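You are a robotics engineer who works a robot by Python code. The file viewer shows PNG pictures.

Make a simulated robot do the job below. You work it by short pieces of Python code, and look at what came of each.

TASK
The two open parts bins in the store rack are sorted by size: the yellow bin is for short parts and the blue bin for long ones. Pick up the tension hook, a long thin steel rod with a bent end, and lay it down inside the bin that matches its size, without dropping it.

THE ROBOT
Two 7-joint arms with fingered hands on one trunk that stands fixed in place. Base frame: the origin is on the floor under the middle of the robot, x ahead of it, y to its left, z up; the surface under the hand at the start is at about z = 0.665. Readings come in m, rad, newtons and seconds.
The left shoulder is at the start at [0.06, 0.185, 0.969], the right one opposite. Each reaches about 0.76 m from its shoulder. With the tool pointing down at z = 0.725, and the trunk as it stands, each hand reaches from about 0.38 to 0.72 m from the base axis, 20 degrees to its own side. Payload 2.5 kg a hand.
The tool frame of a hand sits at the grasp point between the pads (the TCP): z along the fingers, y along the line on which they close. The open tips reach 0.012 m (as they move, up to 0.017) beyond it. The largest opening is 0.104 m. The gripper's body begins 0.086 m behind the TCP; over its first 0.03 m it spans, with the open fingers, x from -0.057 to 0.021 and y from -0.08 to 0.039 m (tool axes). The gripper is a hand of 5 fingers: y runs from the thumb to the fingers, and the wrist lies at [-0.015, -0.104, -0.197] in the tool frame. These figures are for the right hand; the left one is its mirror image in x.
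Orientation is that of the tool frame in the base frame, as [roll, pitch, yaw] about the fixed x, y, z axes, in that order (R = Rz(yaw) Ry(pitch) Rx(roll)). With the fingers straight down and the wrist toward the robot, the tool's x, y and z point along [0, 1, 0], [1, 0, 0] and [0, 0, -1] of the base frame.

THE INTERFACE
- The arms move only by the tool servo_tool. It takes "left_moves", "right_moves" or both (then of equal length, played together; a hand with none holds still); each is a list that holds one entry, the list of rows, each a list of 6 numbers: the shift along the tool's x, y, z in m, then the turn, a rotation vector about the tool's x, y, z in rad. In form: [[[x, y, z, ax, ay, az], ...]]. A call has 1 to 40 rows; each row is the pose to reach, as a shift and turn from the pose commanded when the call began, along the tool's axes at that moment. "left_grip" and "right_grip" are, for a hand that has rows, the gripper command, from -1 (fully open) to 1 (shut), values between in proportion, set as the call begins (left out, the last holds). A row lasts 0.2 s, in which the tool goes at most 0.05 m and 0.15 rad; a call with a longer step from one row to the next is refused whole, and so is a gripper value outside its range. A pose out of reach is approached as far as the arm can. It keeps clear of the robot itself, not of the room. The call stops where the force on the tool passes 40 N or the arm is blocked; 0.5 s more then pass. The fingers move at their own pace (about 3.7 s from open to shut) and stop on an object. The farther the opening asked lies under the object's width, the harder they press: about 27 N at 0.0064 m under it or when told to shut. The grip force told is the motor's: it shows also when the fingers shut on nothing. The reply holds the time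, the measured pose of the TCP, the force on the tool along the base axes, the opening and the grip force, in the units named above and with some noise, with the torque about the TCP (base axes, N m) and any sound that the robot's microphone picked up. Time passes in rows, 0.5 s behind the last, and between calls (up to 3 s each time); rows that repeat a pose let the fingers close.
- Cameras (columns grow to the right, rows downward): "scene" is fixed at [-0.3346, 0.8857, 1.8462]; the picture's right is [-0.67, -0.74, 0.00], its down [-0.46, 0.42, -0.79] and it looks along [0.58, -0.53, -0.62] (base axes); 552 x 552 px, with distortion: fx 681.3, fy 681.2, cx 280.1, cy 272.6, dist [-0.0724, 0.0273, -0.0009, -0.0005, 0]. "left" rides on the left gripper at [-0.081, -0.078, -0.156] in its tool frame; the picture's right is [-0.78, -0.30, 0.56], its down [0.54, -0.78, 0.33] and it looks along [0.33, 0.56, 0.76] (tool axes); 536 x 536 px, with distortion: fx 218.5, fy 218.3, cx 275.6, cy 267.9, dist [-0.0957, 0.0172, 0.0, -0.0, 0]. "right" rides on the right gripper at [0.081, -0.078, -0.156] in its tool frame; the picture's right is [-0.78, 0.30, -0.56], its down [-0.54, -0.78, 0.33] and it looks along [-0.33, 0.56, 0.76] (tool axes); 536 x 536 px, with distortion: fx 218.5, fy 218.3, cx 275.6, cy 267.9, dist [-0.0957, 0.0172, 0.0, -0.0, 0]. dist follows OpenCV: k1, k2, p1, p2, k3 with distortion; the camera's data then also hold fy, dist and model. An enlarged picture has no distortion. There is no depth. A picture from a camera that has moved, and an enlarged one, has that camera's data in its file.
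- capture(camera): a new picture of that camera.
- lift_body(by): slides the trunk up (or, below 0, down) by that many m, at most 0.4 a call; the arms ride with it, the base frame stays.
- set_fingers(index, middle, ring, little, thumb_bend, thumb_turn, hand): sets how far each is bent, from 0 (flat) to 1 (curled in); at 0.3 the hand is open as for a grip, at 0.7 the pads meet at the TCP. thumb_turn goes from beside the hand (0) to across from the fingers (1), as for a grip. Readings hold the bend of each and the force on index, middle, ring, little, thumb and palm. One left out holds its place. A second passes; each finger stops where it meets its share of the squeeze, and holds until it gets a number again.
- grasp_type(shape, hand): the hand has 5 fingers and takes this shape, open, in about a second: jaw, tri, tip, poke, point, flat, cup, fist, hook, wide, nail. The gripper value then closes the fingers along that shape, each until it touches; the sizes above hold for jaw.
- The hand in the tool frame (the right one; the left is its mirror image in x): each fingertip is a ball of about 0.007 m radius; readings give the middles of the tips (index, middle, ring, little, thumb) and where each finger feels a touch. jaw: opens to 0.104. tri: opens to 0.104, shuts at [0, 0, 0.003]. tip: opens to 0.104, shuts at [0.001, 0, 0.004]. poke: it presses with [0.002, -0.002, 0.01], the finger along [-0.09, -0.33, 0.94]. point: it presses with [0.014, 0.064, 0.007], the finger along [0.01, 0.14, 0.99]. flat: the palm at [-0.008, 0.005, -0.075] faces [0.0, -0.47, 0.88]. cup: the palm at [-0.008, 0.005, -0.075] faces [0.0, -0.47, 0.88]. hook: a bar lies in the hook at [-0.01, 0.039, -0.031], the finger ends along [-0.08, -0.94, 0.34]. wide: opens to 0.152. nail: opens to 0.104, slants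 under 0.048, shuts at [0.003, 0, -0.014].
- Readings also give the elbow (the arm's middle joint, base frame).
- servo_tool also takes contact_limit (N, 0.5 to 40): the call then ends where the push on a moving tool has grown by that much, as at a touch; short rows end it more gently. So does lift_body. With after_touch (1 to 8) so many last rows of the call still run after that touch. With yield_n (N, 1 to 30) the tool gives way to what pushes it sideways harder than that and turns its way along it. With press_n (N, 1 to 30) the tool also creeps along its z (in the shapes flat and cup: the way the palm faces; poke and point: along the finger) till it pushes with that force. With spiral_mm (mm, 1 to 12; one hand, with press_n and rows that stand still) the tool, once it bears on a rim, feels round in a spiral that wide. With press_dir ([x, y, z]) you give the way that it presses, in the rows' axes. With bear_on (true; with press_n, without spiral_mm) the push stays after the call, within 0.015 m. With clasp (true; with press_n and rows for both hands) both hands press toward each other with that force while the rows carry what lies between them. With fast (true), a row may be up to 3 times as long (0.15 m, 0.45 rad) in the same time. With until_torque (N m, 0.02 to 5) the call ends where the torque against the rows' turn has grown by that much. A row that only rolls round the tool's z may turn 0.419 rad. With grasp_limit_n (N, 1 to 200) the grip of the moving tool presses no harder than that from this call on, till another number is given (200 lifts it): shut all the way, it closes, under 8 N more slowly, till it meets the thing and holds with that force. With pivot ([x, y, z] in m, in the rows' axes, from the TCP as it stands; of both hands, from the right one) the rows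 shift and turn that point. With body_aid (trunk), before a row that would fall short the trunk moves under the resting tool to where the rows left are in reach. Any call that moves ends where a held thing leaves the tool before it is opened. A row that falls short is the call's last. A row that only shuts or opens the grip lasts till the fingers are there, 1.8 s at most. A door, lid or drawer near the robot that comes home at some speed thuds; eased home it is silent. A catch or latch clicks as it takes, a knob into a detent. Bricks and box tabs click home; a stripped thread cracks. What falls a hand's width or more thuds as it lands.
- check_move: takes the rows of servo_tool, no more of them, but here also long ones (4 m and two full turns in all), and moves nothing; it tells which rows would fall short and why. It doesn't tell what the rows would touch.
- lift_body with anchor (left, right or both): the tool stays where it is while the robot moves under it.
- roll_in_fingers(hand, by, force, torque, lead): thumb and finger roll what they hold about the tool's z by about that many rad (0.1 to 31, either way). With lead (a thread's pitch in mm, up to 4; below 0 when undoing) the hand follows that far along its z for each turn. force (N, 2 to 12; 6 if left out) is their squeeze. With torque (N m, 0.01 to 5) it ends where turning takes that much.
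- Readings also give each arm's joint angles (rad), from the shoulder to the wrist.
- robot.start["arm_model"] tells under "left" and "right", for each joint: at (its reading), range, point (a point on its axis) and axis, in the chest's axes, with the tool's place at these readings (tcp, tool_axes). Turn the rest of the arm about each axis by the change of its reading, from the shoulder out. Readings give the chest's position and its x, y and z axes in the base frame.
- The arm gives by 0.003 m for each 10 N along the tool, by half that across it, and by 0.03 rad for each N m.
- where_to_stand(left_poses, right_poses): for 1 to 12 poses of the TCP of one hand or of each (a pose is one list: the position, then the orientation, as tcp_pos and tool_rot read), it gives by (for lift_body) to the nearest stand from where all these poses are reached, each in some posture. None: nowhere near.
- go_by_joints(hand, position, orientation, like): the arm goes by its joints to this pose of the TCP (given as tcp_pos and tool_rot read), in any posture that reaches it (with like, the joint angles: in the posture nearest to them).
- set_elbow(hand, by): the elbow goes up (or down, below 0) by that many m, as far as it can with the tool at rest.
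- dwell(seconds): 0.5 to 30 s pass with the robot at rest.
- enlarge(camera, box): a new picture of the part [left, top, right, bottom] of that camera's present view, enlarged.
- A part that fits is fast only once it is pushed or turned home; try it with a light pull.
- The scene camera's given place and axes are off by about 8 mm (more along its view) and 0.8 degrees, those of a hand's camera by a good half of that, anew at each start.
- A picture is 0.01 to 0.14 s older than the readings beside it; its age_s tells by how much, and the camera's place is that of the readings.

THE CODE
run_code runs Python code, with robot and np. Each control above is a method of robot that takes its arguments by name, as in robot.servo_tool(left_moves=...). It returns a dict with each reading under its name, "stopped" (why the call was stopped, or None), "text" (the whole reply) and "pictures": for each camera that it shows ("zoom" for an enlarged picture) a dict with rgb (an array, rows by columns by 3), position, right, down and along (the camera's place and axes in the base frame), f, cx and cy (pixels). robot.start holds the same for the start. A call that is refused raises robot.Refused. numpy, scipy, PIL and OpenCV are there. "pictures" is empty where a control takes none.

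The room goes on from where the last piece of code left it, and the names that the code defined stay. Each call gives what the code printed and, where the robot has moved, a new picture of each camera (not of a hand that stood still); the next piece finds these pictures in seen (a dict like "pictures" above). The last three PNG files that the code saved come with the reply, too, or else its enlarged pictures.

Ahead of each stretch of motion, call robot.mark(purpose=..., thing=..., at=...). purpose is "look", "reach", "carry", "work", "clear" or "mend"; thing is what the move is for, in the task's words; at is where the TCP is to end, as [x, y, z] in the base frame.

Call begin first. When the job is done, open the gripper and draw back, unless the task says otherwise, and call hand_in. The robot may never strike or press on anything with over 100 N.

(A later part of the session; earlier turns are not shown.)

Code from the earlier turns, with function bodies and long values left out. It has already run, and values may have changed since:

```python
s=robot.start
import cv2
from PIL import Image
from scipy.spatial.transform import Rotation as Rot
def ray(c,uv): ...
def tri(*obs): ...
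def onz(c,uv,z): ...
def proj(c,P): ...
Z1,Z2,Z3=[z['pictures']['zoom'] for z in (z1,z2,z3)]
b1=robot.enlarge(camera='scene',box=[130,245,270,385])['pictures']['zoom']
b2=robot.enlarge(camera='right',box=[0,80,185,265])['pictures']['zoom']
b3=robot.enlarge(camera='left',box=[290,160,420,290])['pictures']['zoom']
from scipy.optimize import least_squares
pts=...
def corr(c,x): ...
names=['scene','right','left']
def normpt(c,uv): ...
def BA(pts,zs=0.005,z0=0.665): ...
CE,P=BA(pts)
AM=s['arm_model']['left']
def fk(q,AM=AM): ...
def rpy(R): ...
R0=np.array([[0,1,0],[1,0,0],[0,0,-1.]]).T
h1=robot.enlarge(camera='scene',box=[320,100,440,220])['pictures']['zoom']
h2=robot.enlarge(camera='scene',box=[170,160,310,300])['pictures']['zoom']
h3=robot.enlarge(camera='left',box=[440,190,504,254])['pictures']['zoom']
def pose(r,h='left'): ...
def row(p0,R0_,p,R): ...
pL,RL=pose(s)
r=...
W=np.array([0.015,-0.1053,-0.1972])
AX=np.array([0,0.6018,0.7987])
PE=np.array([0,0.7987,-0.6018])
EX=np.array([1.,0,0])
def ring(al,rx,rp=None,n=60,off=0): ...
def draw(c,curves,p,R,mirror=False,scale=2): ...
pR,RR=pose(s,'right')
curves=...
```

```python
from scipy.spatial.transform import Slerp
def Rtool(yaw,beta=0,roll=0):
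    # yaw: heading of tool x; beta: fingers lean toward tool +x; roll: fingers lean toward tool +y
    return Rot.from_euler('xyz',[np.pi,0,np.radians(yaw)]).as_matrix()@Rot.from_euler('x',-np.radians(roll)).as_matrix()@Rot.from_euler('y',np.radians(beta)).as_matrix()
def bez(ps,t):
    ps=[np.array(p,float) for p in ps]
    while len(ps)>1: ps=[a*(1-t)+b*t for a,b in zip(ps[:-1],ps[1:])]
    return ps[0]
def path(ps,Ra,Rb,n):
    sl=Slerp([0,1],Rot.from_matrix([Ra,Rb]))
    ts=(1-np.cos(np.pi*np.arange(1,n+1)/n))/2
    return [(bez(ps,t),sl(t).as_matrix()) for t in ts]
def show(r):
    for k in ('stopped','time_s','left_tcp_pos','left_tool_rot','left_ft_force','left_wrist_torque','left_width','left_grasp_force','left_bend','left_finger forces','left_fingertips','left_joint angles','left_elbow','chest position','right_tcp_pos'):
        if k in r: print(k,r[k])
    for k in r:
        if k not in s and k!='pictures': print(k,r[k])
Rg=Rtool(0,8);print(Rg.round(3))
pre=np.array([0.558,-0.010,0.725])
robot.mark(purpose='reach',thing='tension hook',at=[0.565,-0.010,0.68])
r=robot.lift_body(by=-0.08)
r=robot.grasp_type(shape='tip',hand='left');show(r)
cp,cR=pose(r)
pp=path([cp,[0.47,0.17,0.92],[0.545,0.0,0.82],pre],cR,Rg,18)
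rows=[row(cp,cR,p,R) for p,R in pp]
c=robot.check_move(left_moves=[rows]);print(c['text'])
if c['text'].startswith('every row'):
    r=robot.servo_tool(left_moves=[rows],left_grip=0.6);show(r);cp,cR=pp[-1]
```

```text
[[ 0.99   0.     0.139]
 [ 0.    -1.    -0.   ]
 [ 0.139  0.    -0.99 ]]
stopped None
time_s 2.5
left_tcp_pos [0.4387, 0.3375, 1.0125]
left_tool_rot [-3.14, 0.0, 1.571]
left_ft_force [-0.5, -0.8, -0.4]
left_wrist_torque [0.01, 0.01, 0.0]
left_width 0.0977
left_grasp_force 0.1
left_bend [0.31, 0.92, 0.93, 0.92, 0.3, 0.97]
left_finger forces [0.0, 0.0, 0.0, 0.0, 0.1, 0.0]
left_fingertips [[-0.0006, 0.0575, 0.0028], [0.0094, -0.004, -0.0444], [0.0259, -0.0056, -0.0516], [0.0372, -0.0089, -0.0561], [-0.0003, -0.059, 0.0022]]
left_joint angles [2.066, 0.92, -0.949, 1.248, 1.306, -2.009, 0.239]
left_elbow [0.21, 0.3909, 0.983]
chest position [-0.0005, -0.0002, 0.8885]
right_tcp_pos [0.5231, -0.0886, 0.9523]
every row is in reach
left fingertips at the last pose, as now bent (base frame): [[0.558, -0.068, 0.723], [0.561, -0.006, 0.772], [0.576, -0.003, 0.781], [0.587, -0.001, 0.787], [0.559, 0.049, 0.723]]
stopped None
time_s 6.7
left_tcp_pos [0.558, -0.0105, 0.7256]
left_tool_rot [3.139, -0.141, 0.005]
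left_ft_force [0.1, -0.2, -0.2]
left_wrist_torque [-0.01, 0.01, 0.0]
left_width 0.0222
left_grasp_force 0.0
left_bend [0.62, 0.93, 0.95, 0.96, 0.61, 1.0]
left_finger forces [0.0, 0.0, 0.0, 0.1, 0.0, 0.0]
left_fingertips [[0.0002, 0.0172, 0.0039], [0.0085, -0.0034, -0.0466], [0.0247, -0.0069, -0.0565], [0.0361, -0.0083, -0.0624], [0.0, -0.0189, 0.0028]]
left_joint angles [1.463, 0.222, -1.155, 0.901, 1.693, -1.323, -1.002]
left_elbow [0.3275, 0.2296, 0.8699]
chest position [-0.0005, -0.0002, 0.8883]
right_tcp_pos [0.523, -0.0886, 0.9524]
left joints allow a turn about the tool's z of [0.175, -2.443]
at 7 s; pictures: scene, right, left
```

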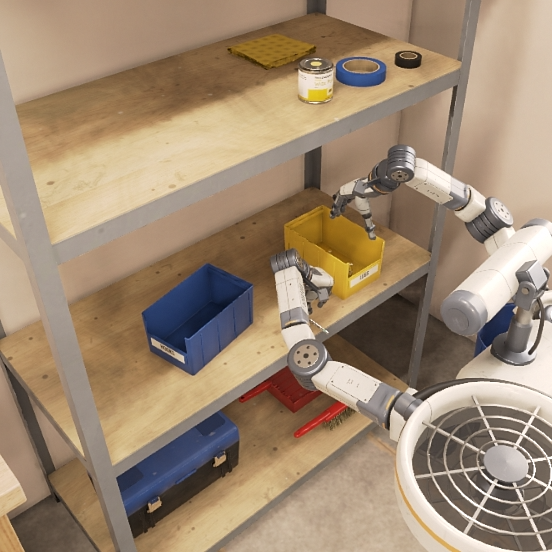

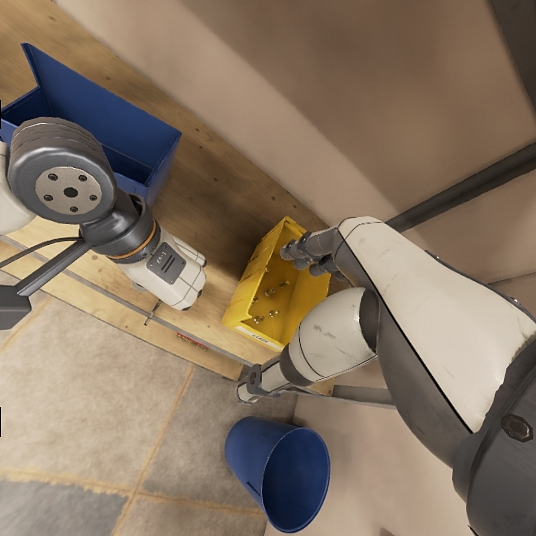

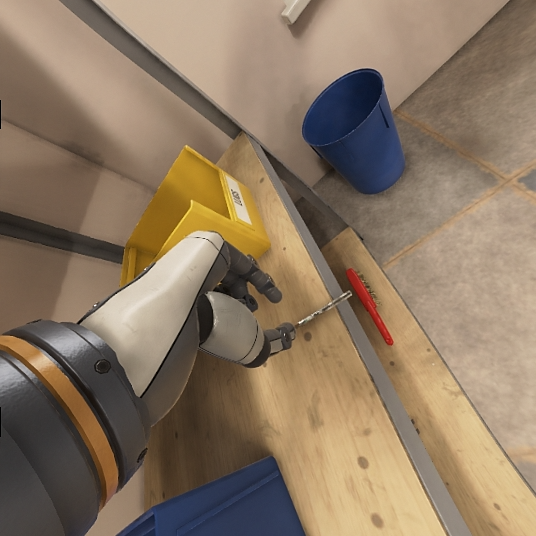

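```python
def zoom(cam,box):
    c=robot.enlarge(camera=cam,box=box)['pictures']['zoom'];c['name']=cam;return c
r_pre=r
g1=zoom('left',[255,255,375,375])
g2=zoom('left',[235,376,395,536])
g3=zoom('left',[160,130,300,270])
```

```text
at 7 s; pictures: 043_zoom.png, 044_zoom.png, 045_zoom.png
```

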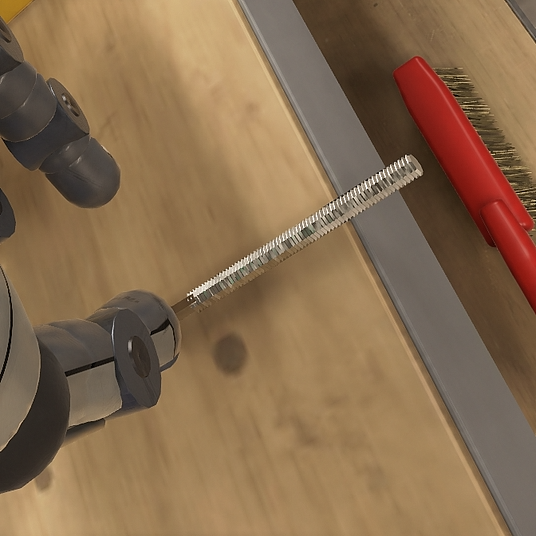

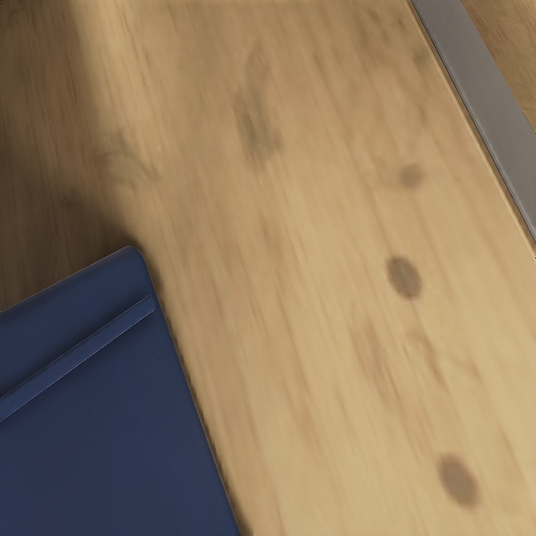

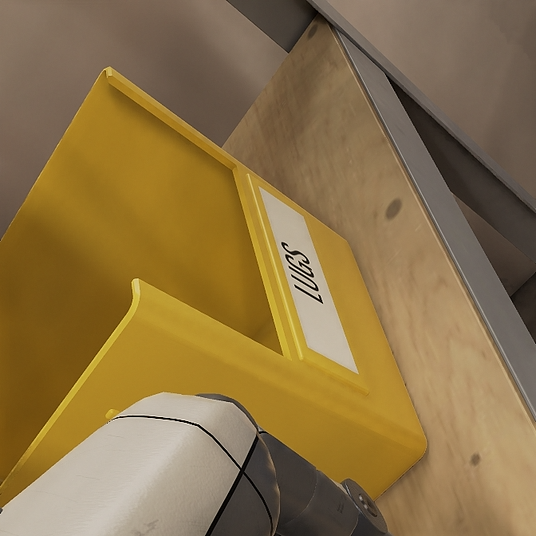

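```python
g4=zoom('scene',[130,245,270,385])
g5=zoom('scene',[260,245,360,345])
g6=zoom('right',[0,30,200,230])
```

```text
at 7 s; pictures: 046_zoom.png, 047_zoom.png, 048_zoom.png
```

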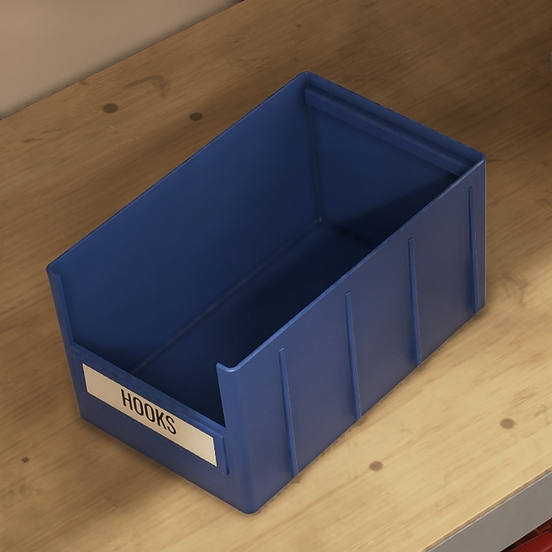

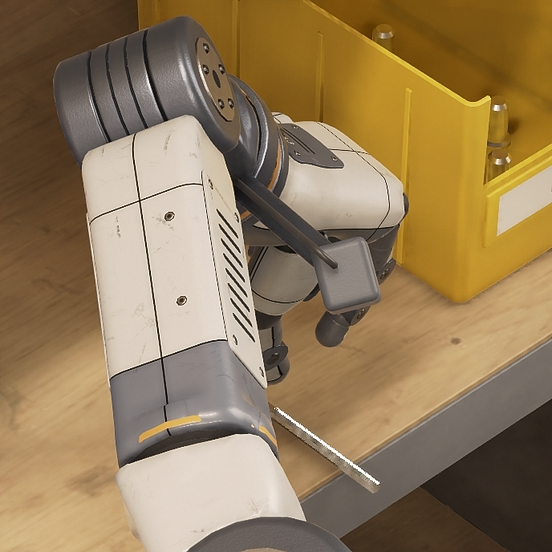

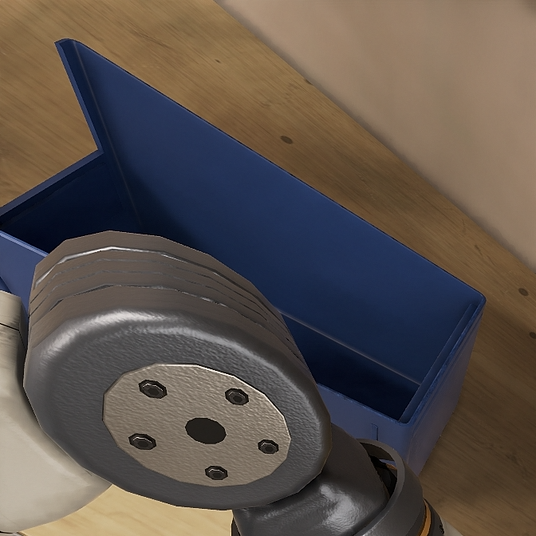

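```python
h1['name']=h2['name']='scene';h3['name']='left'
add={'end':[(g1,(414,166))],'thr':[(g1,(194,302))],'knot':[(g1,(230,354))],'knotB':[(g2,(459,481))],'knot2':[(g3,(475,460))],'knot5':[(g3,(393,209))],
'NRt':[(g4,(485,157)),(g6,(409,426))],'FRt':[(g6,(484,297))],'FLt':[(g6,(67,40))],'r4':[(g4,(471,187))]}
import copy
pts2={k:(g,list(o)+add.get(k,[])) for k,(g,o) in pts.items()}
pts2['knotC']=('shelf',[(b1,(110,108)),(b2,(314,105)),(b3,(168,66)),(g6,(287,140))])
del pts2['knotC']
def tips(r,h='left'):
    p,R=pose(r,h);return np.array(r[h+'_fingertips'])@R.T+p
T=tips(r_pre);TR=tips(s,'right');TL=tips(s)
fixed=[(g1,(90,177),T[0]),(g5,(330,333),T[0]),(h1,(63.5,400),TR[0]),(h1,(111,371),TR[2]),(h2,(86,408),TL[2]),(h2,(118,401),TL[1])]
def BA2(pts,fixed,zs=0.003,z0=0.665,verbose=True):
    keys=list(pts);groups=sorted({g for g,_ in pts.values() if g})
    P0=np.array([tri(*pts[k][1])[0] for k in keys])
    g0=[np.mean([P0[i,2] for i,k in enumerate(keys) if pts[k][0]==g]) for g in groups]
    nm={k:[normpt(c,uv) for c,uv in pts[k][1]] for k in keys}
    nf=[normpt(c,uv) for c,uv,_ in fixed]
    def res(x):
        cam=x[:18].reshape(3,6);G=x[18:18+len(groups)];P=x[18+len(groups):].reshape(-1,3)
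        cache={}
        def cc_(c):
            if id(c) not in cache: cache[id(c)]=corr(c,cam[names.index(c['name'])])
            return cache[id(c)]
        r=list(cam[0]/np.array([.006,.006,.010,.009,.009,.009]))
        for j in (1,2): r+=list(cam[j]/np.array([.003,.003,.005,.006,.006,.006]))
        r.append((G[groups.index('shelf')]-z0)/zs)
        def e(c,n,p,sg):
            cc=cc_(c);d=p-cc['position'];z=d@cc['along']
            return list((np.array([d@cc['right'],d@cc['down']])-n*z)/sg)
        for (c,uv,p),n in zip(fixed,nf): r+=e(c,n,p,0.0012)
        for i,k in enumerate(keys):
            g,obs=pts[k]
            if g: r.append((P[i,2]-G[groups.index(g)])/0.0004)
            for (c,uv),n in zip(obs,nm[k]): r+=e(c,n,P[i],0.001)
        return np.array(r)
    sol=least_squares(res,np.r_[np.zeros(18),g0,P0.ravel()],loss='soft_l1',f_scale=2)
    x=sol.x
    print('cost',sol.cost,len(sol.fun),sol.fun[19:19+2*len(fixed)].round(1));print(x[:18].reshape(3,6).round(4));print(dict(zip(groups,x[18:18+len(groups)].round(4))))
    P=dict(zip(keys,x[18+len(groups):].reshape(-1,3)))
    for k in keys: print(k,P[k].round(4))
    return dict(zip(names,x[:18].reshape(3,6))),P
CE,P=BA2(pts2,fixed)
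G1=corr(g1,CE['left'])
print(g1['f'],proj(G1,T[[0,4]]))
print([onz(G1,p,0.665) for p in [(240,10),(340,200),(505,530)]])
Image.fromarray(cv2.resize(g1['rgb'][130:350,150:440],None,fx=4,fy=4,interpolation=cv2.INTER_CUBIC)).save('a.png')
Image.fromarray(cv2.resize(h3['rgb'][90:310,30:330],None,fx=4,fy=4,interpolation=cv2.INTER_CUBIC)).save('b.png')
Image.fromarray(cv2.resize(Z2['rgb'][90:330,220:420],None,fx=4,fy=4,interpolation=cv2.INTER_CUBIC)).save('c.png')
```

```text
cost 24.88529249319859 178 [-0.5 -0.2  0.  -0.8  0.6  0.7  0.4  1.  -0.4 -0.3 -0.2  0. ]
[[-0.0016  0.0025  0.0108 -0.0056 -0.012   0.001 ]
 [-0.0017  0.0021  0.0145 -0.0016  0.0048  0.0067]
 [-0.0027 -0.003  -0.0028  0.004  -0.0004  0.0061]]
{'btop': np.float64(0.7913), 'rib': np.float64(0.7793), 'shelf': np.float64(0.6663), 'ytop': np.float64(0.7916)}
end [ 0.5096 -0.0106  0.6709]
thr [ 0.5751 -0.0101  0.6726]
knot [0.5745 0.004  0.6663]
knot2 [ 0.5581 -0.1116  0.6663]
knot3 [0.6458 0.0074 0.6663]
bend [ 0.6524 -0.0028  0.6785]
tip [0.6493 0.0035 0.6666]
FRt [0.8079 0.1274 0.7913]
NRt [0.6659 0.0961 0.7912]
FLt [0.7574 0.3516 0.7915]
NLt [0.6183 0.3231 0.7912]
knotA [0.6037 0.2395 0.6662]
knotB [0.5775 0.1575 0.6662]
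r1 [0.6221 0.2842 0.7792]
r2 [0.6343 0.2273 0.7793]
r3 [0.6466 0.1706 0.7794]
r4 [0.659  0.1135 0.7794]
yFL [ 0.8018 -0.1287  0.7916]
yFR [ 0.8005 -0.2741  0.7916]
yNL [ 0.5692 -0.1284  0.7916]
knot5 [ 0.5445 -0.2617  0.6663]
936.0 [[ 87.4007397  176.09165873]
 [140.711683   330.63264583]]
[array([ 0.5315, -0.0761,  0.665 ]), array([ 0.5312, -0.0149,  0.665 ]), array([0.5323, 0.0595, 0.665 ])]
at 7 s; pictures: a.png, b.png, c.png
```

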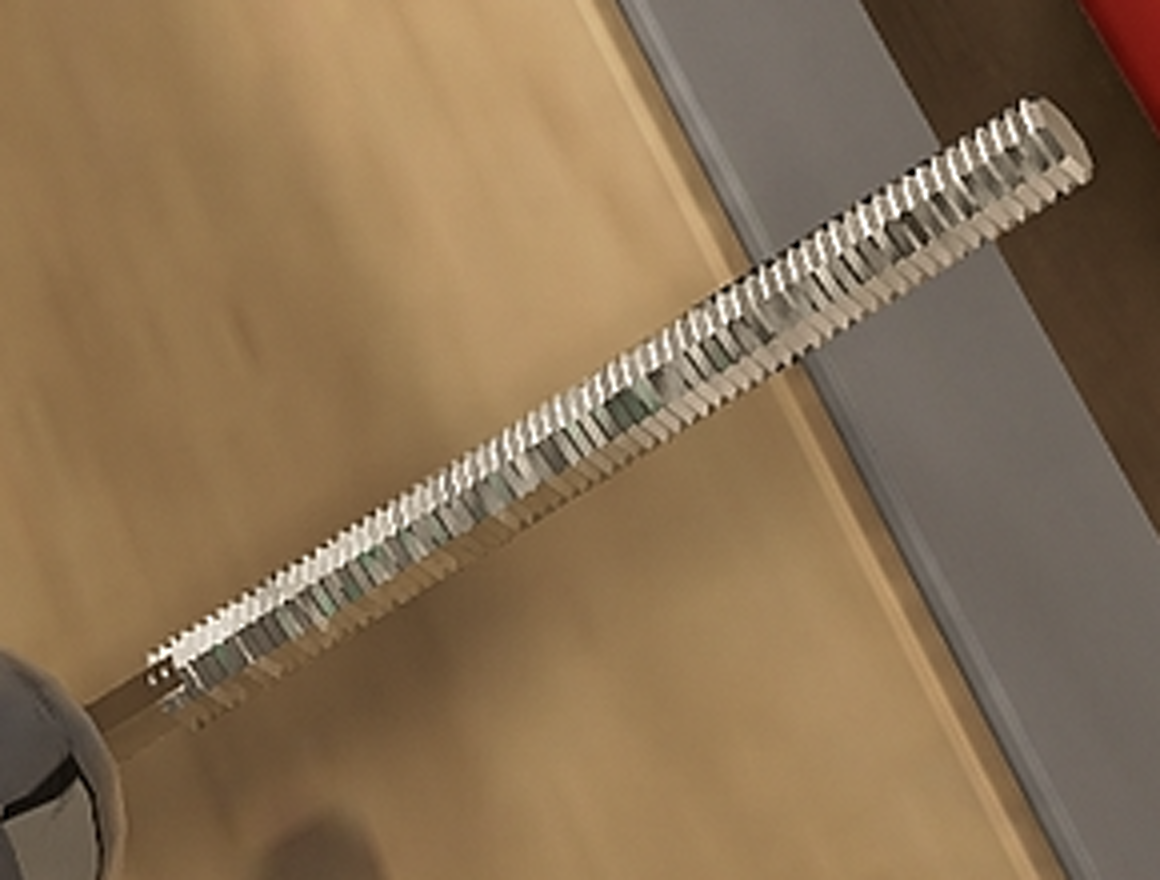

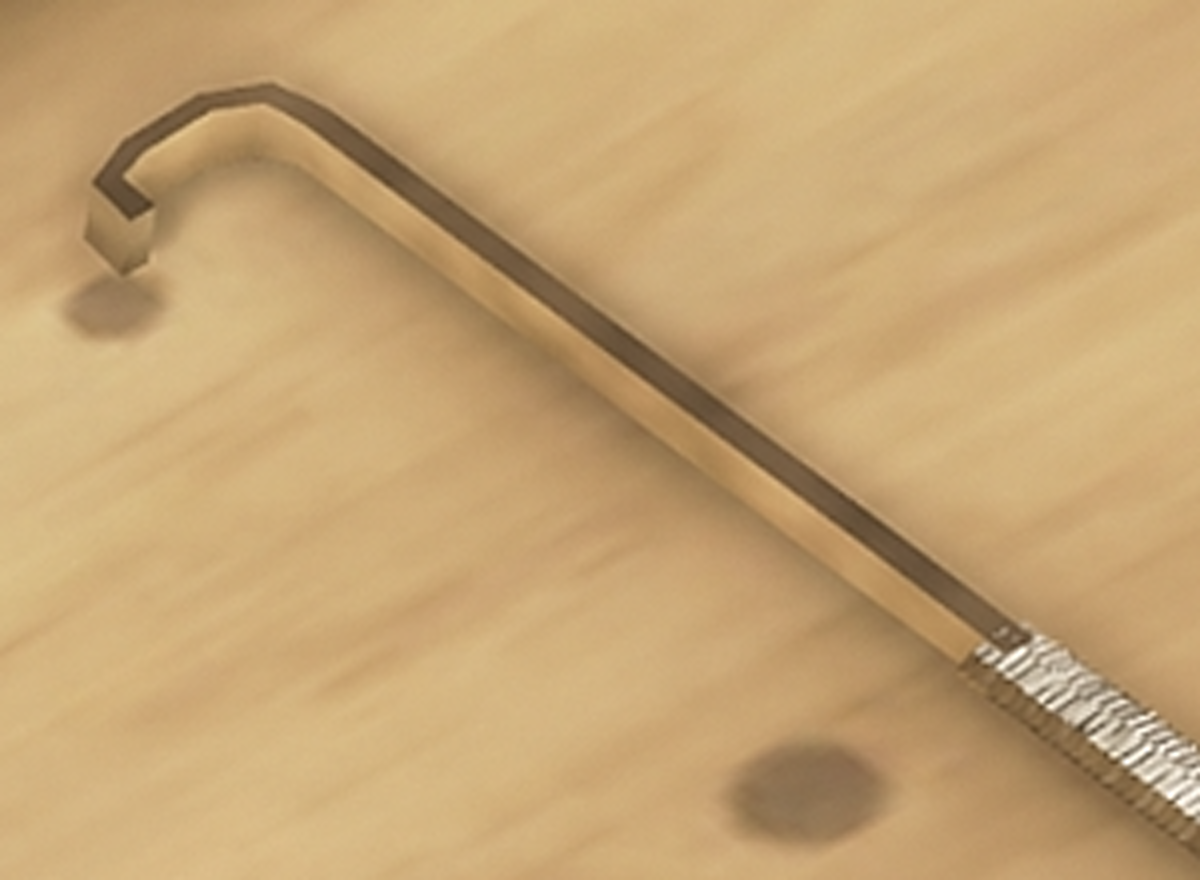

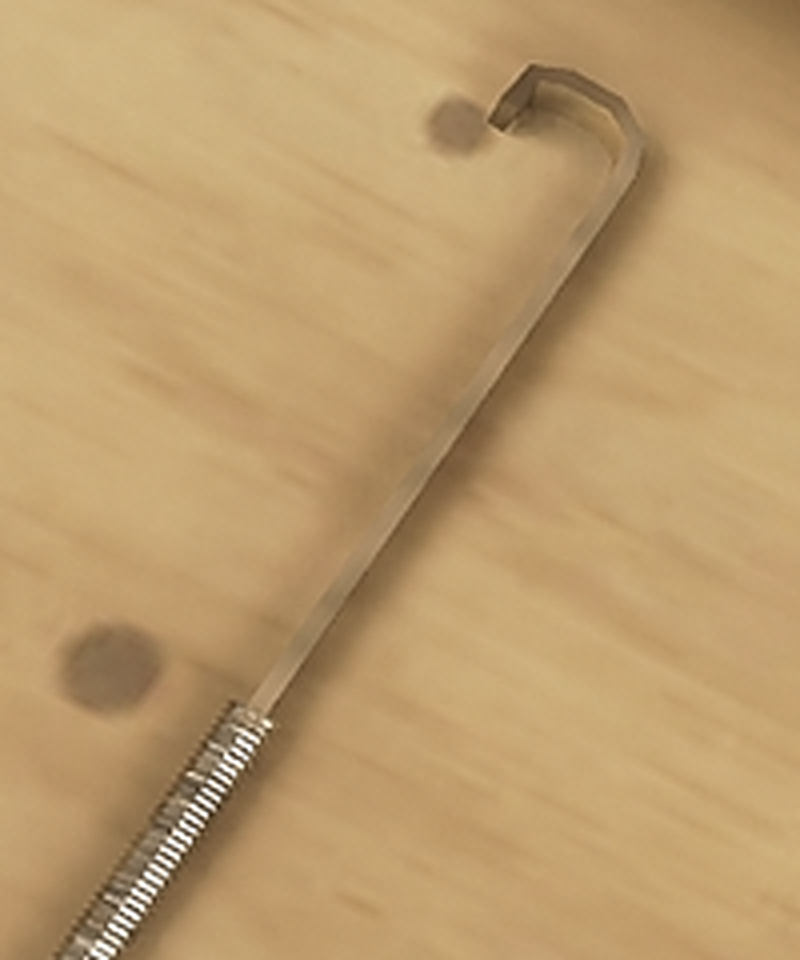

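```python
gx,gy=0.568,-0.0108
robot.mark(purpose='reach',thing='tension hook',at=[gx,gy,0.677])
zs=[0.721,0.716,0.711,0.706,0.701,0.696,0.691,0.687,0.684,0.682,0.6805,0.6795,0.6785,0.6775,0.6765,0.6755,0.6745,0.6735,0.6725]
pp=[]
for z in zs:
    t=min(1,(0.725-z)/0.034);t=1-(1-t)**2
    pp.append((np.array([cp[0]+(gx-cp[0])*t,cp[1]+(gy-cp[1])*t,z]),Rg))
rows=[row(cp,cR,p,R) for p,R in pp]
r=robot.servo_tool(left_moves=[rows],left_grip=0.68,contact_limit=2.0);show(r)
k1=zoom('left',[235,260,335,360])
k2=zoom('scene',[270,270,350,350])
```

```text
stopped stopped in row 17 (left hand): the force on the tool changed by as much as was asked; the commanded pose now lies on the row's line, as far along as the tool got
time_s 10.6
left_tcp_pos [0.5673, -0.0117, 0.6776]
left_tool_rot [3.139, -0.141, 0.005]
left_ft_force [0.4, 0.7, 0.7]
left_wrist_torque [0.03, 0.0, 0.0]
left_width 0.0171
left_grasp_force 0.1
left_bend [0.64, 0.93, 0.95, 0.96, 0.64, 1.0]
left_finger forces [0.1, 0.0, 0.0, 0.0, 0.7, 0.1]
left_fingertips [[-0.0001, 0.0145, 0.0037], [0.0085, -0.0034, -0.0466], [0.0247, -0.0069, -0.0565], [0.0361, -0.0083, -0.0624], [0.0004, -0.0165, 0.0037]]
left_joint angles [1.386, 0.175, -1.155, 0.796, 1.663, -1.264, -1.103]
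left_elbow [0.3259, 0.2133, 0.8459]
chest position [-0.0005, -0.0002, 0.8883]
right_tcp_pos [0.5231, -0.0886, 0.9522]
left_touch [None, None, None, None, [-0.0023, -0.0193, 0.0117]]
left joints allow a turn about the tool's z of [0.175, -2.793]
stopped in row 17 (left hand) the force on the tool changed by as much as was asked; the commanded pose now lies on the row's line, as far along as the tool got
at 11 s; pictures: scene, left, 050_zoom.png, 051_zoom.png
```

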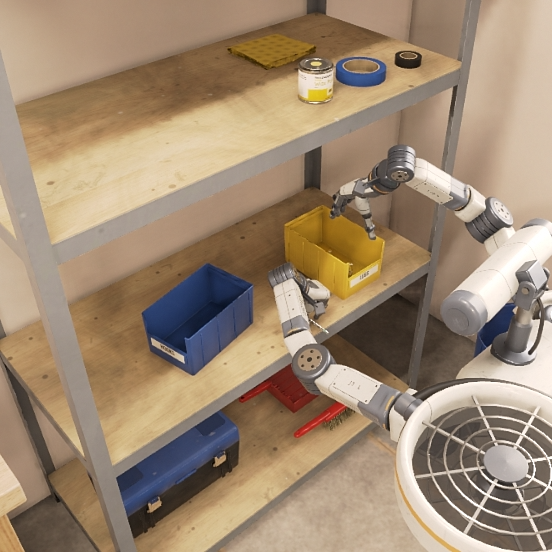

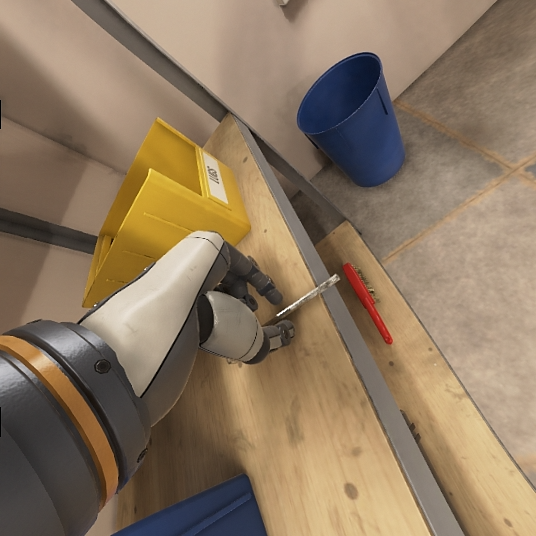

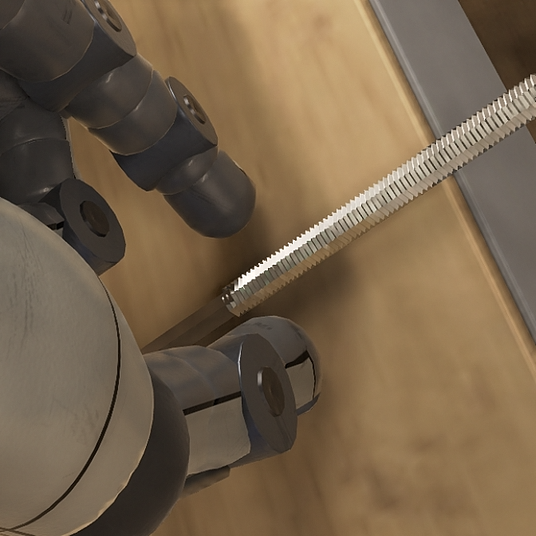

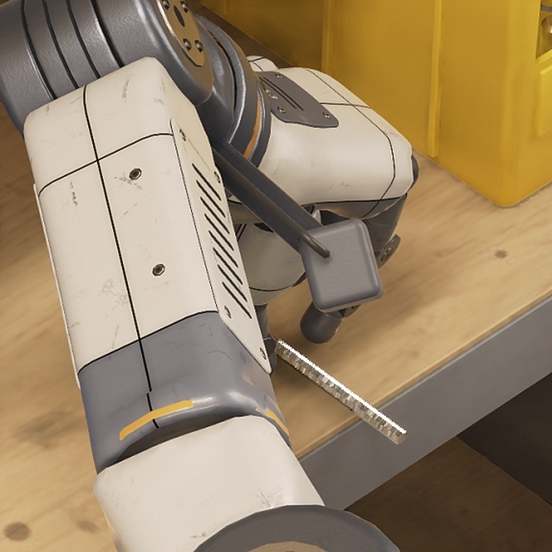

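```python
r_touch=r
r=robot.servo_tool(left_moves=[[[0,0,0,0,0,0]]],left_grip=1.0,grasp_limit_n=8);show(r)
k3=zoom('left',[235,260,335,360])
k4=zoom('scene',[270,270,350,350])
```

```text
stopped None
time_s 12.1
left_tcp_pos [0.5689, -0.0114, 0.681]
left_tool_rot [3.137, -0.143, 0.004]
left_ft_force [-0.3, 0.2, 4.1]
left_wrist_torque [0.02, 0.01, 0.01]
left_width 0.0
left_grasp_force 6.0
left_bend [0.7, 0.96, 0.98, 0.99, 0.7, 1.0]
left_finger forces [0.0, 0.1, 0.0, 0.0, 0.0, 0.0]
left_fingertips [[-0.0017, 0.0052, 0.0027], [0.0093, -0.004, -0.052], [0.0242, -0.0076, -0.0598], [0.0362, -0.0081, -0.0654], [0.0004, -0.0051, 0.0025]]
left_joint angles [1.388, 0.176, -1.154, 0.798, 1.665, -1.265, -1.101]
left_elbow [0.3259, 0.2133, 0.8459]
chest position [-0.0008, -0.0002, 0.8884]
right_tcp_pos [0.5227, -0.0885, 0.9525]
left_mean force [-0.15, -0.08, 1.78]
right_mean force [0.02, 0.0, -0.01]
left joints allow a turn about the tool's z of [0.175, -2.793]
at 12 s; pictures: scene, left, 054_zoom.png, 055_zoom.png
```

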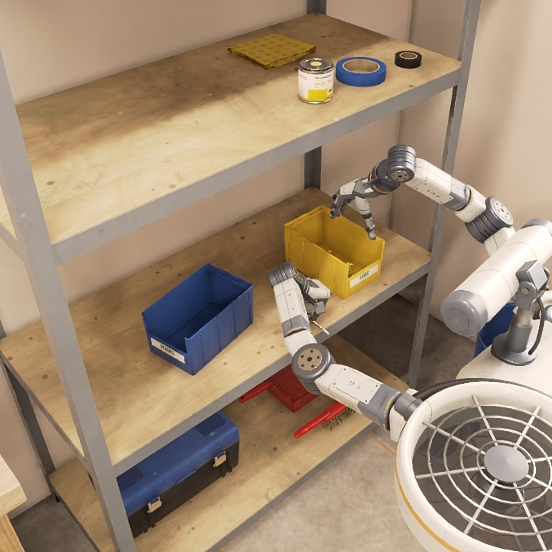

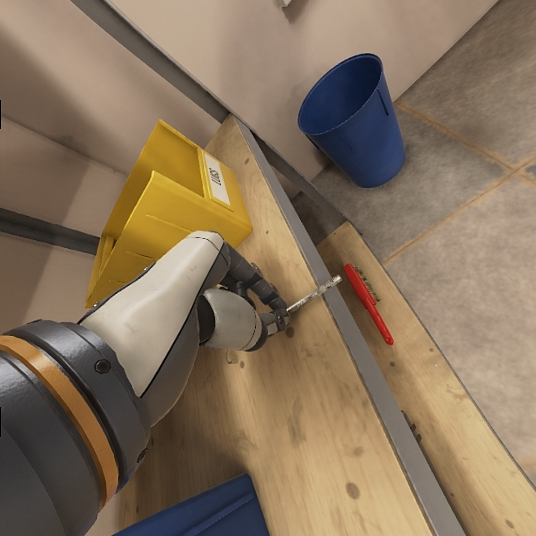

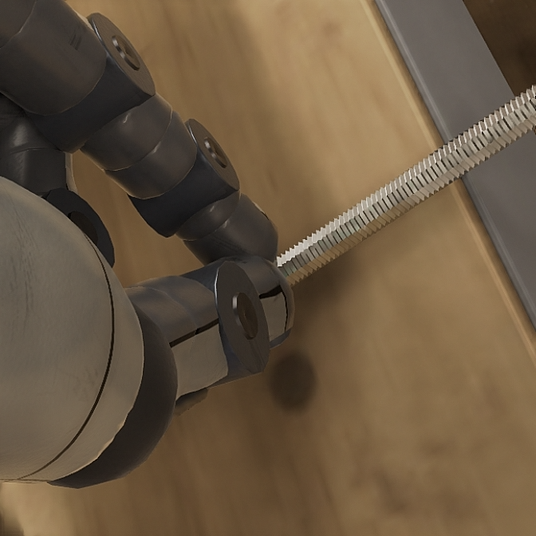

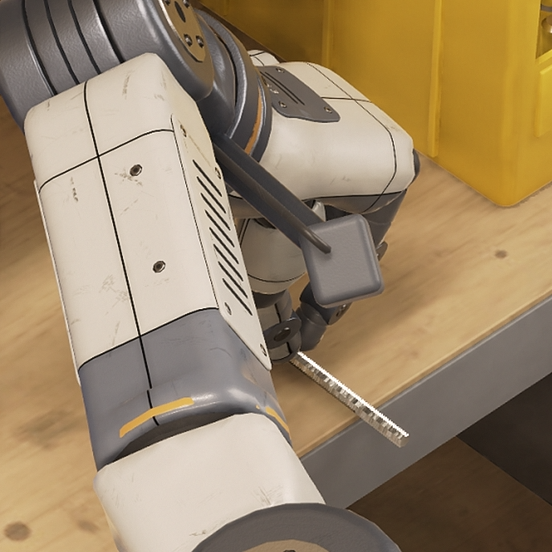

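```python
r_miss=r
K1=corr(k1,CE['left']);K3=corr(k3,CE['left']);ZZ2=corr(Z2,CE['right'])
zs_=0.666
print('knot',onz(K3,(293,382),zs_),onz(G1,(230,354),zs_),onz(ZZ2,(220+111/4-.4,90+668/4-.4),zs_))
k5=zoom('left',[285,255,355,325]);K5=corr(k5,CE['left'])
k6=zoom('right',[125,290,175,340]);K6=corr(k6,CE['right'])
for z in (0.668,0.669,0.670,0.671):
    print(z,'Z2',onz(ZZ2,(220+252/4-.4,90+712/4-.4),z),onz(ZZ2,(220+82/4-.4,90+958/4-.4),z),'K1',onz(K1,(228,302),z),onz(K1,(500,118),z),'G1',onz(G1,(193,302),z),onz(G1,(414,165),z),'K3',onz(K3,(290,263),z),onz(K3,(500,130),z))
Image.fromarray(cv2.resize(k5['rgb'],None,fx=2,fy=2,interpolation=cv2.INTER_CUBIC)).save('a.png')
Image.fromarray(cv2.resize(k6['rgb'],None,fx=2,fy=2,interpolation=cv2.INTER_CUBIC)).save('b.png')
Image.fromarray(cv2.resize(k4['rgb'][280:500,250:480],None,fx=4,fy=4,interpolation=cv2.INTER_CUBIC)).save('c.png')
```

```text
knot [0.5756 0.0036 0.666 ] [0.5748 0.0037 0.666 ] [0.5747 0.0041 0.666 ]
0.668 Z2 [ 0.5765 -0.0101  0.668 ] [ 0.5469 -0.0099  0.668 ] K1 [ 0.5795 -0.012   0.668 ] [ 0.5186 -0.0114  0.668 ] G1 [ 0.5781 -0.0118  0.668 ] [ 0.5106 -0.0113  0.668 ] K3 [ 0.5664 -0.0141  0.668 ] [ 0.5211 -0.0124  0.668 ]
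0.669 Z2 [ 0.5763 -0.0101  0.669 ] [ 0.5467 -0.0099  0.669 ] K1 [ 0.5787 -0.0115  0.669 ] [ 0.5183 -0.011   0.669 ] G1 [ 0.5775 -0.0114  0.669 ] [ 0.5104 -0.0109  0.669 ] K3 [ 0.5658 -0.0136  0.669 ] [ 0.5208 -0.0119  0.669 ]
0.67 Z2 [ 0.576  -0.0101  0.67  ] [ 0.5465 -0.0099  0.67  ] K1 [ 0.578 -0.011  0.67 ] [ 0.518  -0.0105  0.67  ] G1 [ 0.5769 -0.0111  0.67  ] [ 0.5101 -0.0106  0.67  ] K3 [ 0.5651 -0.0131  0.67  ] [ 0.5204 -0.0115  0.67  ]
0.671 Z2 [ 0.5758 -0.0101  0.671 ] [ 0.5463 -0.0099  0.671 ] K1 [ 0.5773 -0.0105  0.671 ] [ 0.5176 -0.01    0.671 ] G1 [ 0.5763 -0.0107  0.671 ] [ 0.5098 -0.0102  0.671 ] K3 [ 0.5645 -0.0126  0.671 ] [ 0.5201 -0.011   0.671 ]
at 12 s; pictures: a.png, b.png, c.png
```

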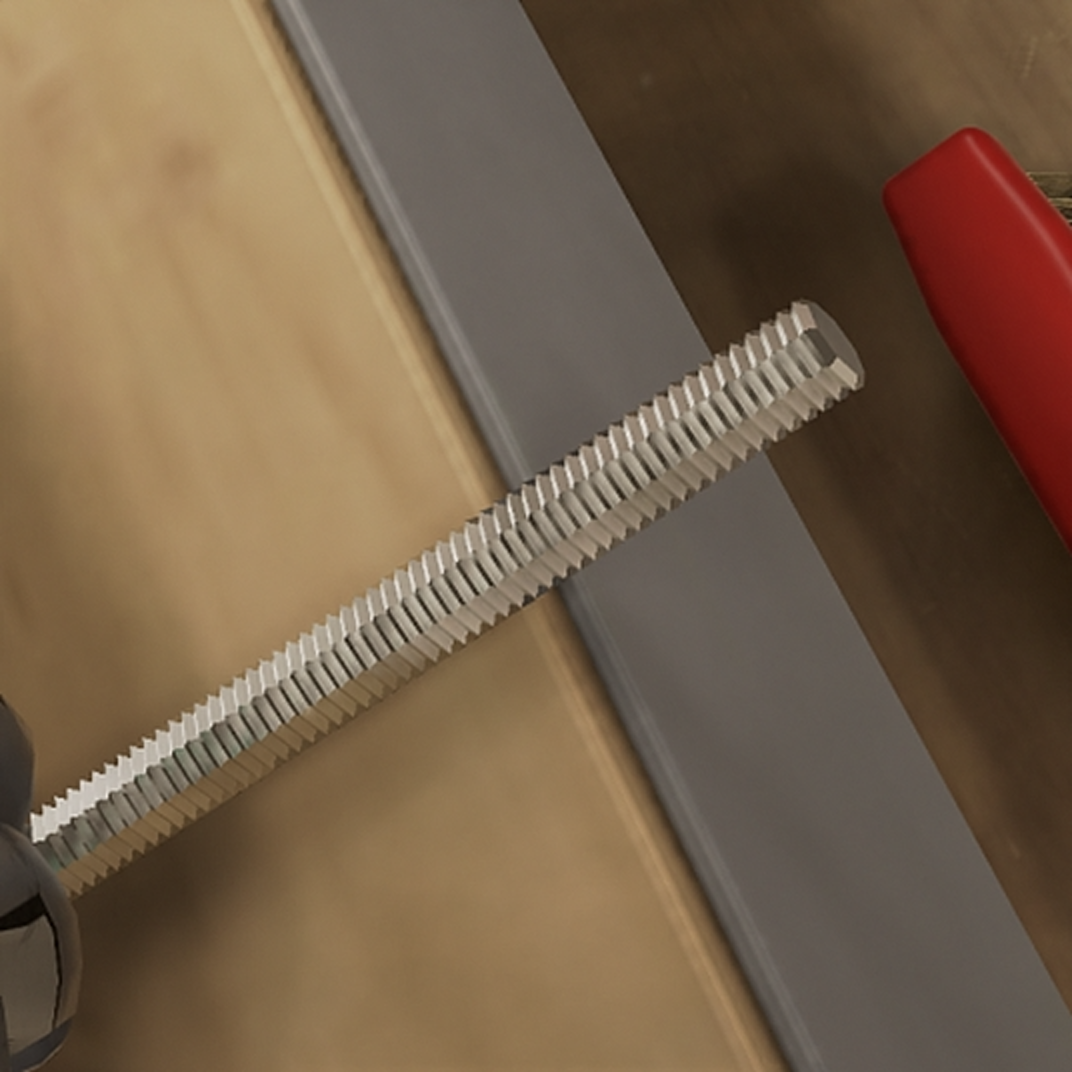

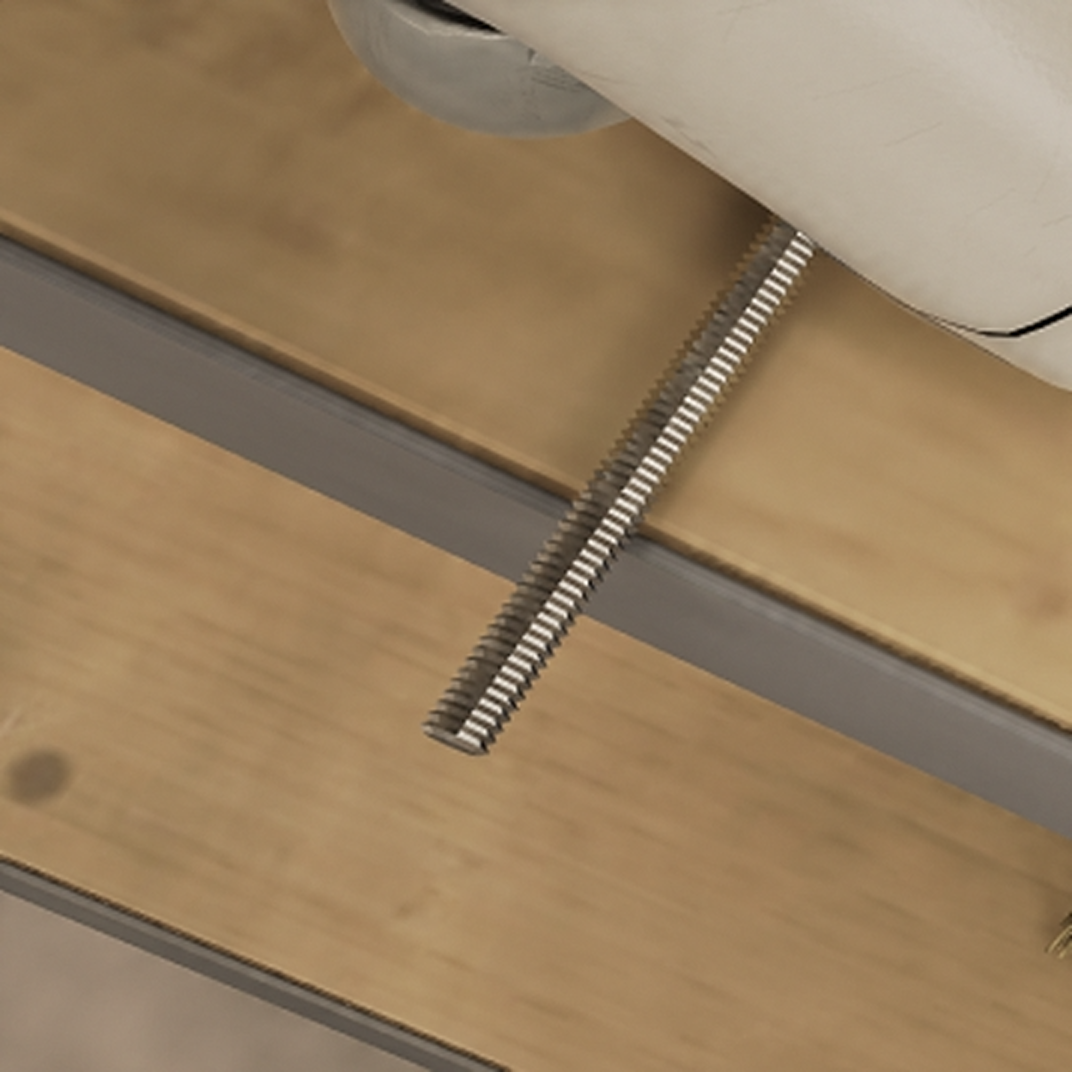

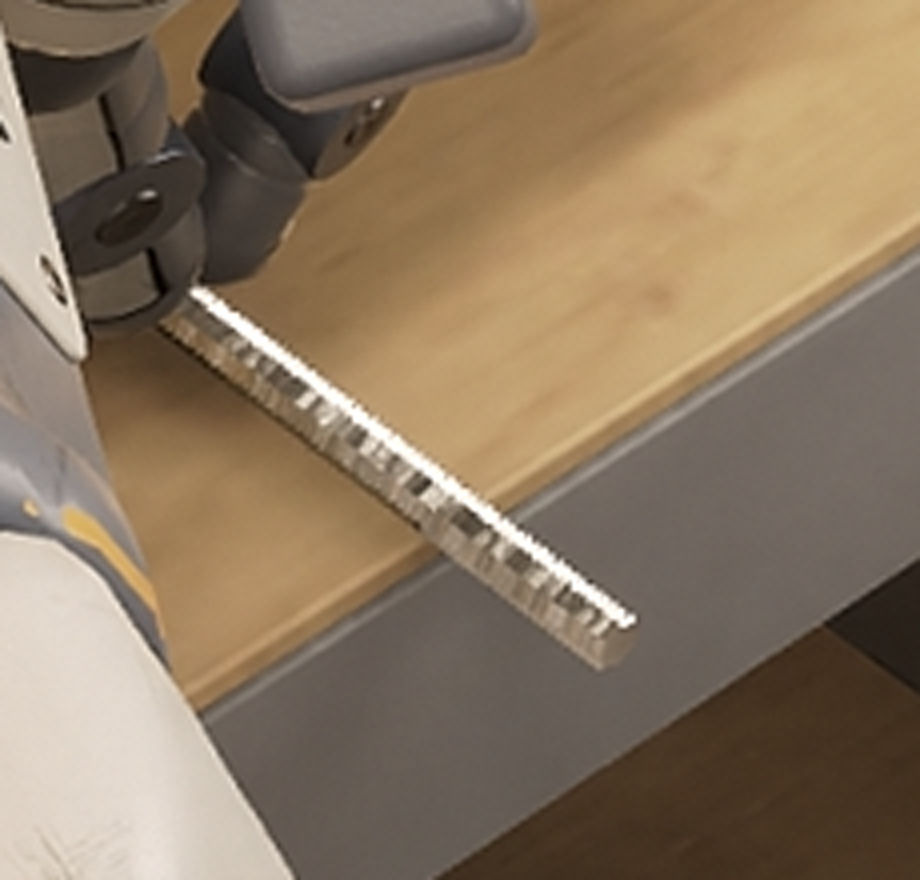

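```python
from scipy.optimize import minimize
print('edge',onz(K5,(820/2,1070/2),0.662),onz(K5,(770/2,1070/2),0.666),onz(K6,(800/2,600/2),0.664),'end',onz(K5,(833/2,345/2),0.670),onz(K6,(456/2,741/2),0.670))
BO=np.array([P['NLt'][0],P['NLt'][1],0]);BV=P['NLt']-P['NRt'];BV[2]=0;BL=np.linalg.norm(BV);BV/=BL;BU=np.array([BV[1],-BV[0],0]);BM=np.stack([BU,BV,[0,0,1]],1)
print(BL,BU,[((P[k]-BO)@BM).round(4) for k in ('FLt','FRt','r1','r2','r3','r4')])
ZT=0.7912
boxes=[((-0.003,-BL-.002,0.666),(0.0015,0.002,ZT)),((0.1405,-BL-.002,0.666),(0.145,0.002,ZT)),((0,-BL-.002,0.666),(0.143,-BL+0.008,ZT)),((0,-0.002,0.666),(0.143,0.005,0.735)),((0,-0.002,0.666),(0.01,0.002,ZT))]
def bdist(Pw,rad):
    Q=(Pw-BO)@BM;d=np.full(len(Q),9.)
    for lo,hi in boxes:
        q=np.maximum(np.array(lo)-Q,Q-np.array(hi));d=np.minimum(d,np.linalg.norm(np.maximum(q,0),axis=1)+np.minimum(q.max(1),0))
    return d-rad
def caps(a,b,ra,rb,n=8): return [(np.array(a)*(1-t)+np.array(b)*t,ra*(1-t)+rb*t) for t in np.linspace(0,1,n)]
parts={}
parts['flange']=[(p,0.006) for al in (0.05,0.06,0.07,0.079) for p in ring(al,0.028,n=48)]+[(p,0.006) for rr in (0.021,0.014) for p in ring(0.079,rr,n=36)]
parts['palm']=sum([caps([0.015+dx*0.7,-0.036,-0.108],[0.018+dx,0.022,-0.078],0.018,0.014) for dx in (-0.025,-0.012,0,0.012,0.025)],[])
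parts['thumb']=caps([0,-0.02,-0.075],[0,-0.031,-0.043],0.017,0.012)+caps([0,-0.031,-0.043],[0,-0.018,0.003],0.011,0.009)
parts['fing']=caps([0,0.028,-0.07],[0,0.037,-0.03],0.012,0.01)+caps([0,0.037,-0.03],[0,0.017,0.004],0.01,0.008)+caps([0.01,0.025,-0.03],[0.048,0.015,-0.04],0.012,0.012)
parts['cam']=[(np.array([-0.085,-0.085,-0.166]),0.026)]
parts['wrist']=[(W,0.048)]
parts={k:(np.array([p for p,_ in v]),np.array([q for _,q in v])) for k,v in parts.items()}
SH=np.array([0.0595,0.185])
def rodpts(gx,beta,zr):
    d=np.array([np.cos(np.radians(beta)),0,np.sin(np.radians(beta))]);o=np.array([0,0,zr])
    return np.array([o+d*(x-gx) for x in np.linspace(0.510,0.655,30)]+[o+d*(0.655-gx)+[0,-0.015,0]])
def clear(p,R,rod=None):
    o={k:bdist(a@R.T+p,b).min() for k,(a,b) in parts.items()}
    if rod is not None:o['rod']=bdist(rod@R.T+p,0.003).min()
    return o
def solve(gx,beta,zr,mar=0.004,reach=0.528,rodm=0.012):
    rod=rodpts(gx,beta,zr);best=None
    def un(x): return BO+BM@x[:3],Rtool(*(x[3:]*300))
    def con(x):
        p,R=un(x);c=clear(p,R);Q=(rod@R.T+p-BO)@BM
        return np.r_[[v-mar for v in c.values()],reach-np.linalg.norm((p+R@W)[:2]-SH),-Q[-2:,1]-rodm-0.004,0.138-rodm-Q[-2:,0],Q[0,0]-rodm]*100
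    for yaw in (75,90,100):
        sol=minimize(lambda x:(un(x)[0]+un(x)[1]@[0,0,zr])[2]*10,[0.055,-0.15,0.72,yaw/300,0,0],constraints={'type':'ineq','fun':con},method='SLSQP',bounds=[(0.035,0.1),(-0.2,-0.05),(0.67,0.8),(50/300,120/300),(-.1,.1),(-.05,.06)],options={'maxiter':200})
        if con(sol.x).min()>-0.03 and (best is None or sol.fun<best.fun): best=sol
    x=best.x;print(gx,zr,'rod z',round(best.fun/10,4),x[:3].round(4),(x[3:]*300).round(1),{k:round(v,4) for k,v in clear(*un(x),rod).items()})
    return un(x)
solve(0.521,8,0.003);solve(0.545,8,-0.012);solve(0.57,8,-0.012);
```

```text
edge [0.5318 0.0186 0.662 ] [0.5326 0.0185 0.666 ] [ 0.5338 -0.0303  0.664 ] end [ 0.5098 -0.0111  0.67  ] [ 0.5109 -0.0126  0.67  ]
0.23192284907233773 [0.97870995 0.20524823 0.        ] [array([ 0.142 , -0.0006,  0.7915]), array([ 0.1455, -0.2304,  0.7913]), array([-0.0043, -0.0388,  0.7792]), array([-0.004 , -0.097 ,  0.7793]), array([-0.0036, -0.1551,  0.7794]), array([-0.0031, -0.2134,  0.7794])]
0.521 0.003 rod z 0.6807 [ 0.0764 -0.1486  0.6837] [101.9  -0.4   9.3] {'flange': np.float64(0.004), 'palm': np.float64(0.004), 'thumb': np.float64(0.0254), 'fing': np.float64(0.0224), 'cam': np.float64(0.0273), 'wrist': np.float64(0.0419), 'rod': np.float64(0.0117)}
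0.545 -0.012 rod z 0.6916 [ 0.0705 -0.1249  0.6796] [101.9  -0.3   6. ] {'flange': np.float64(0.004), 'palm': np.float64(0.004), 'thumb': np.float64(0.0217), 'fing': np.float64(0.0263), 'cam': np.float64(0.0273), 'wrist': np.float64(0.0419), 'rod': np.float64(0.011)}
0.57 -0.012 rod z 0.6888 [ 0.0661 -0.1002  0.6768] [101.8  -0.    3.6] {'flange': np.float64(0.004), 'palm': np.float64(0.004), 'thumb': np.float64(0.019), 'fing': np.float64(0.0293), 'cam': np.float64(0.0269), 'wrist': np.float64(0.0419), 'rod': np.float64(0.011)}
at 12 s; pictures: none, as the robot has not moved
```

```python
def fkw(r):
    p,R,_=fk(r['left_joint angles']);return (p+[0,0,r['chest position'][2]]).round(4)
for q in (r_pre,r_touch,r_miss): print(fkw(q),q['left_tcp_pos'])
robot.mark(purpose='mend',thing='tension hook',at=[0.5225,-0.0113,0.673])
ds=[(0,0,.001),(0,0,.002),(-.001,0,.003),(-.006,0,.003),(-.016,0,.003),(-.028,-.0002,.003),(-.038,-.0004,.0025),(-.044,-.0005,.001),(-.0455,-.0005,-.002),(-.0455,-.0005,-.004),(-.0455,-.0005,-.0048)]
rows=[[float(v) for v in np.r_[Rg.T@np.array(d),0,0,0]] for d in ds]
r=robot.servo_tool(left_moves=[rows],left_grip=0.68);show(r);print(fkw(r))
m1=zoom('left',[235,260,335,360])
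m2=zoom('scene',[280,280,360,360])
M1=corr(m1,CE['left']);print(proj(M1,tips(r)[[0,4]]),proj(M1,tips(r)[[0,4]].mean(0)))
```

```text
[ 0.5581 -0.0099  0.7245] [0.558, -0.0105, 0.7256]
[ 0.5686 -0.0109  0.6771] [0.5673, -0.0117, 0.6776]
[ 0.5685 -0.0113  0.6788] [0.5689, -0.0114, 0.681]
stopped None
time_s 14.6
left_tcp_pos [0.5223, -0.011, 0.6725]
left_tool_rot [3.14, -0.14, 0.006]
left_ft_force [0.2, 0.1, -0.4]
left_wrist_torque [0.03, -0.01, -0.02]
left_width 0.0162
left_grasp_force 0.0
left_bend [0.63, 0.93, 0.95, 0.96, 0.64, 1.0]
left_finger forces [0.0, 0.1, 0.1, 0.1, 0.2, 0.1]
left_fingertips [[0.0001, 0.0149, 0.0037], [0.0091, -0.0039, -0.0471], [0.0239, -0.0067, -0.0556], [0.037, -0.0079, -0.0619], [0.0005, -0.0154, 0.0029]]
left_joint angles [1.302, 0.349, -1.168, 1.208, 1.604, -1.218, -0.873]
left_elbow [0.3113, 0.2584, 0.8298]
chest position [-0.0004, -0.0002, 0.8883]
right_tcp_pos [0.5231, -0.0886, 0.9522]
left joints allow a turn about the tool's z of [0.698, -3.142]
[ 0.5223 -0.0106  0.6713]
[[223.07861972 201.36068776]
 [274.92421419 360.49844589]] [[247.8345143  277.34781075]]
at 15 s; pictures: scene, left, 060_zoom.png, 061_zoom.png
```

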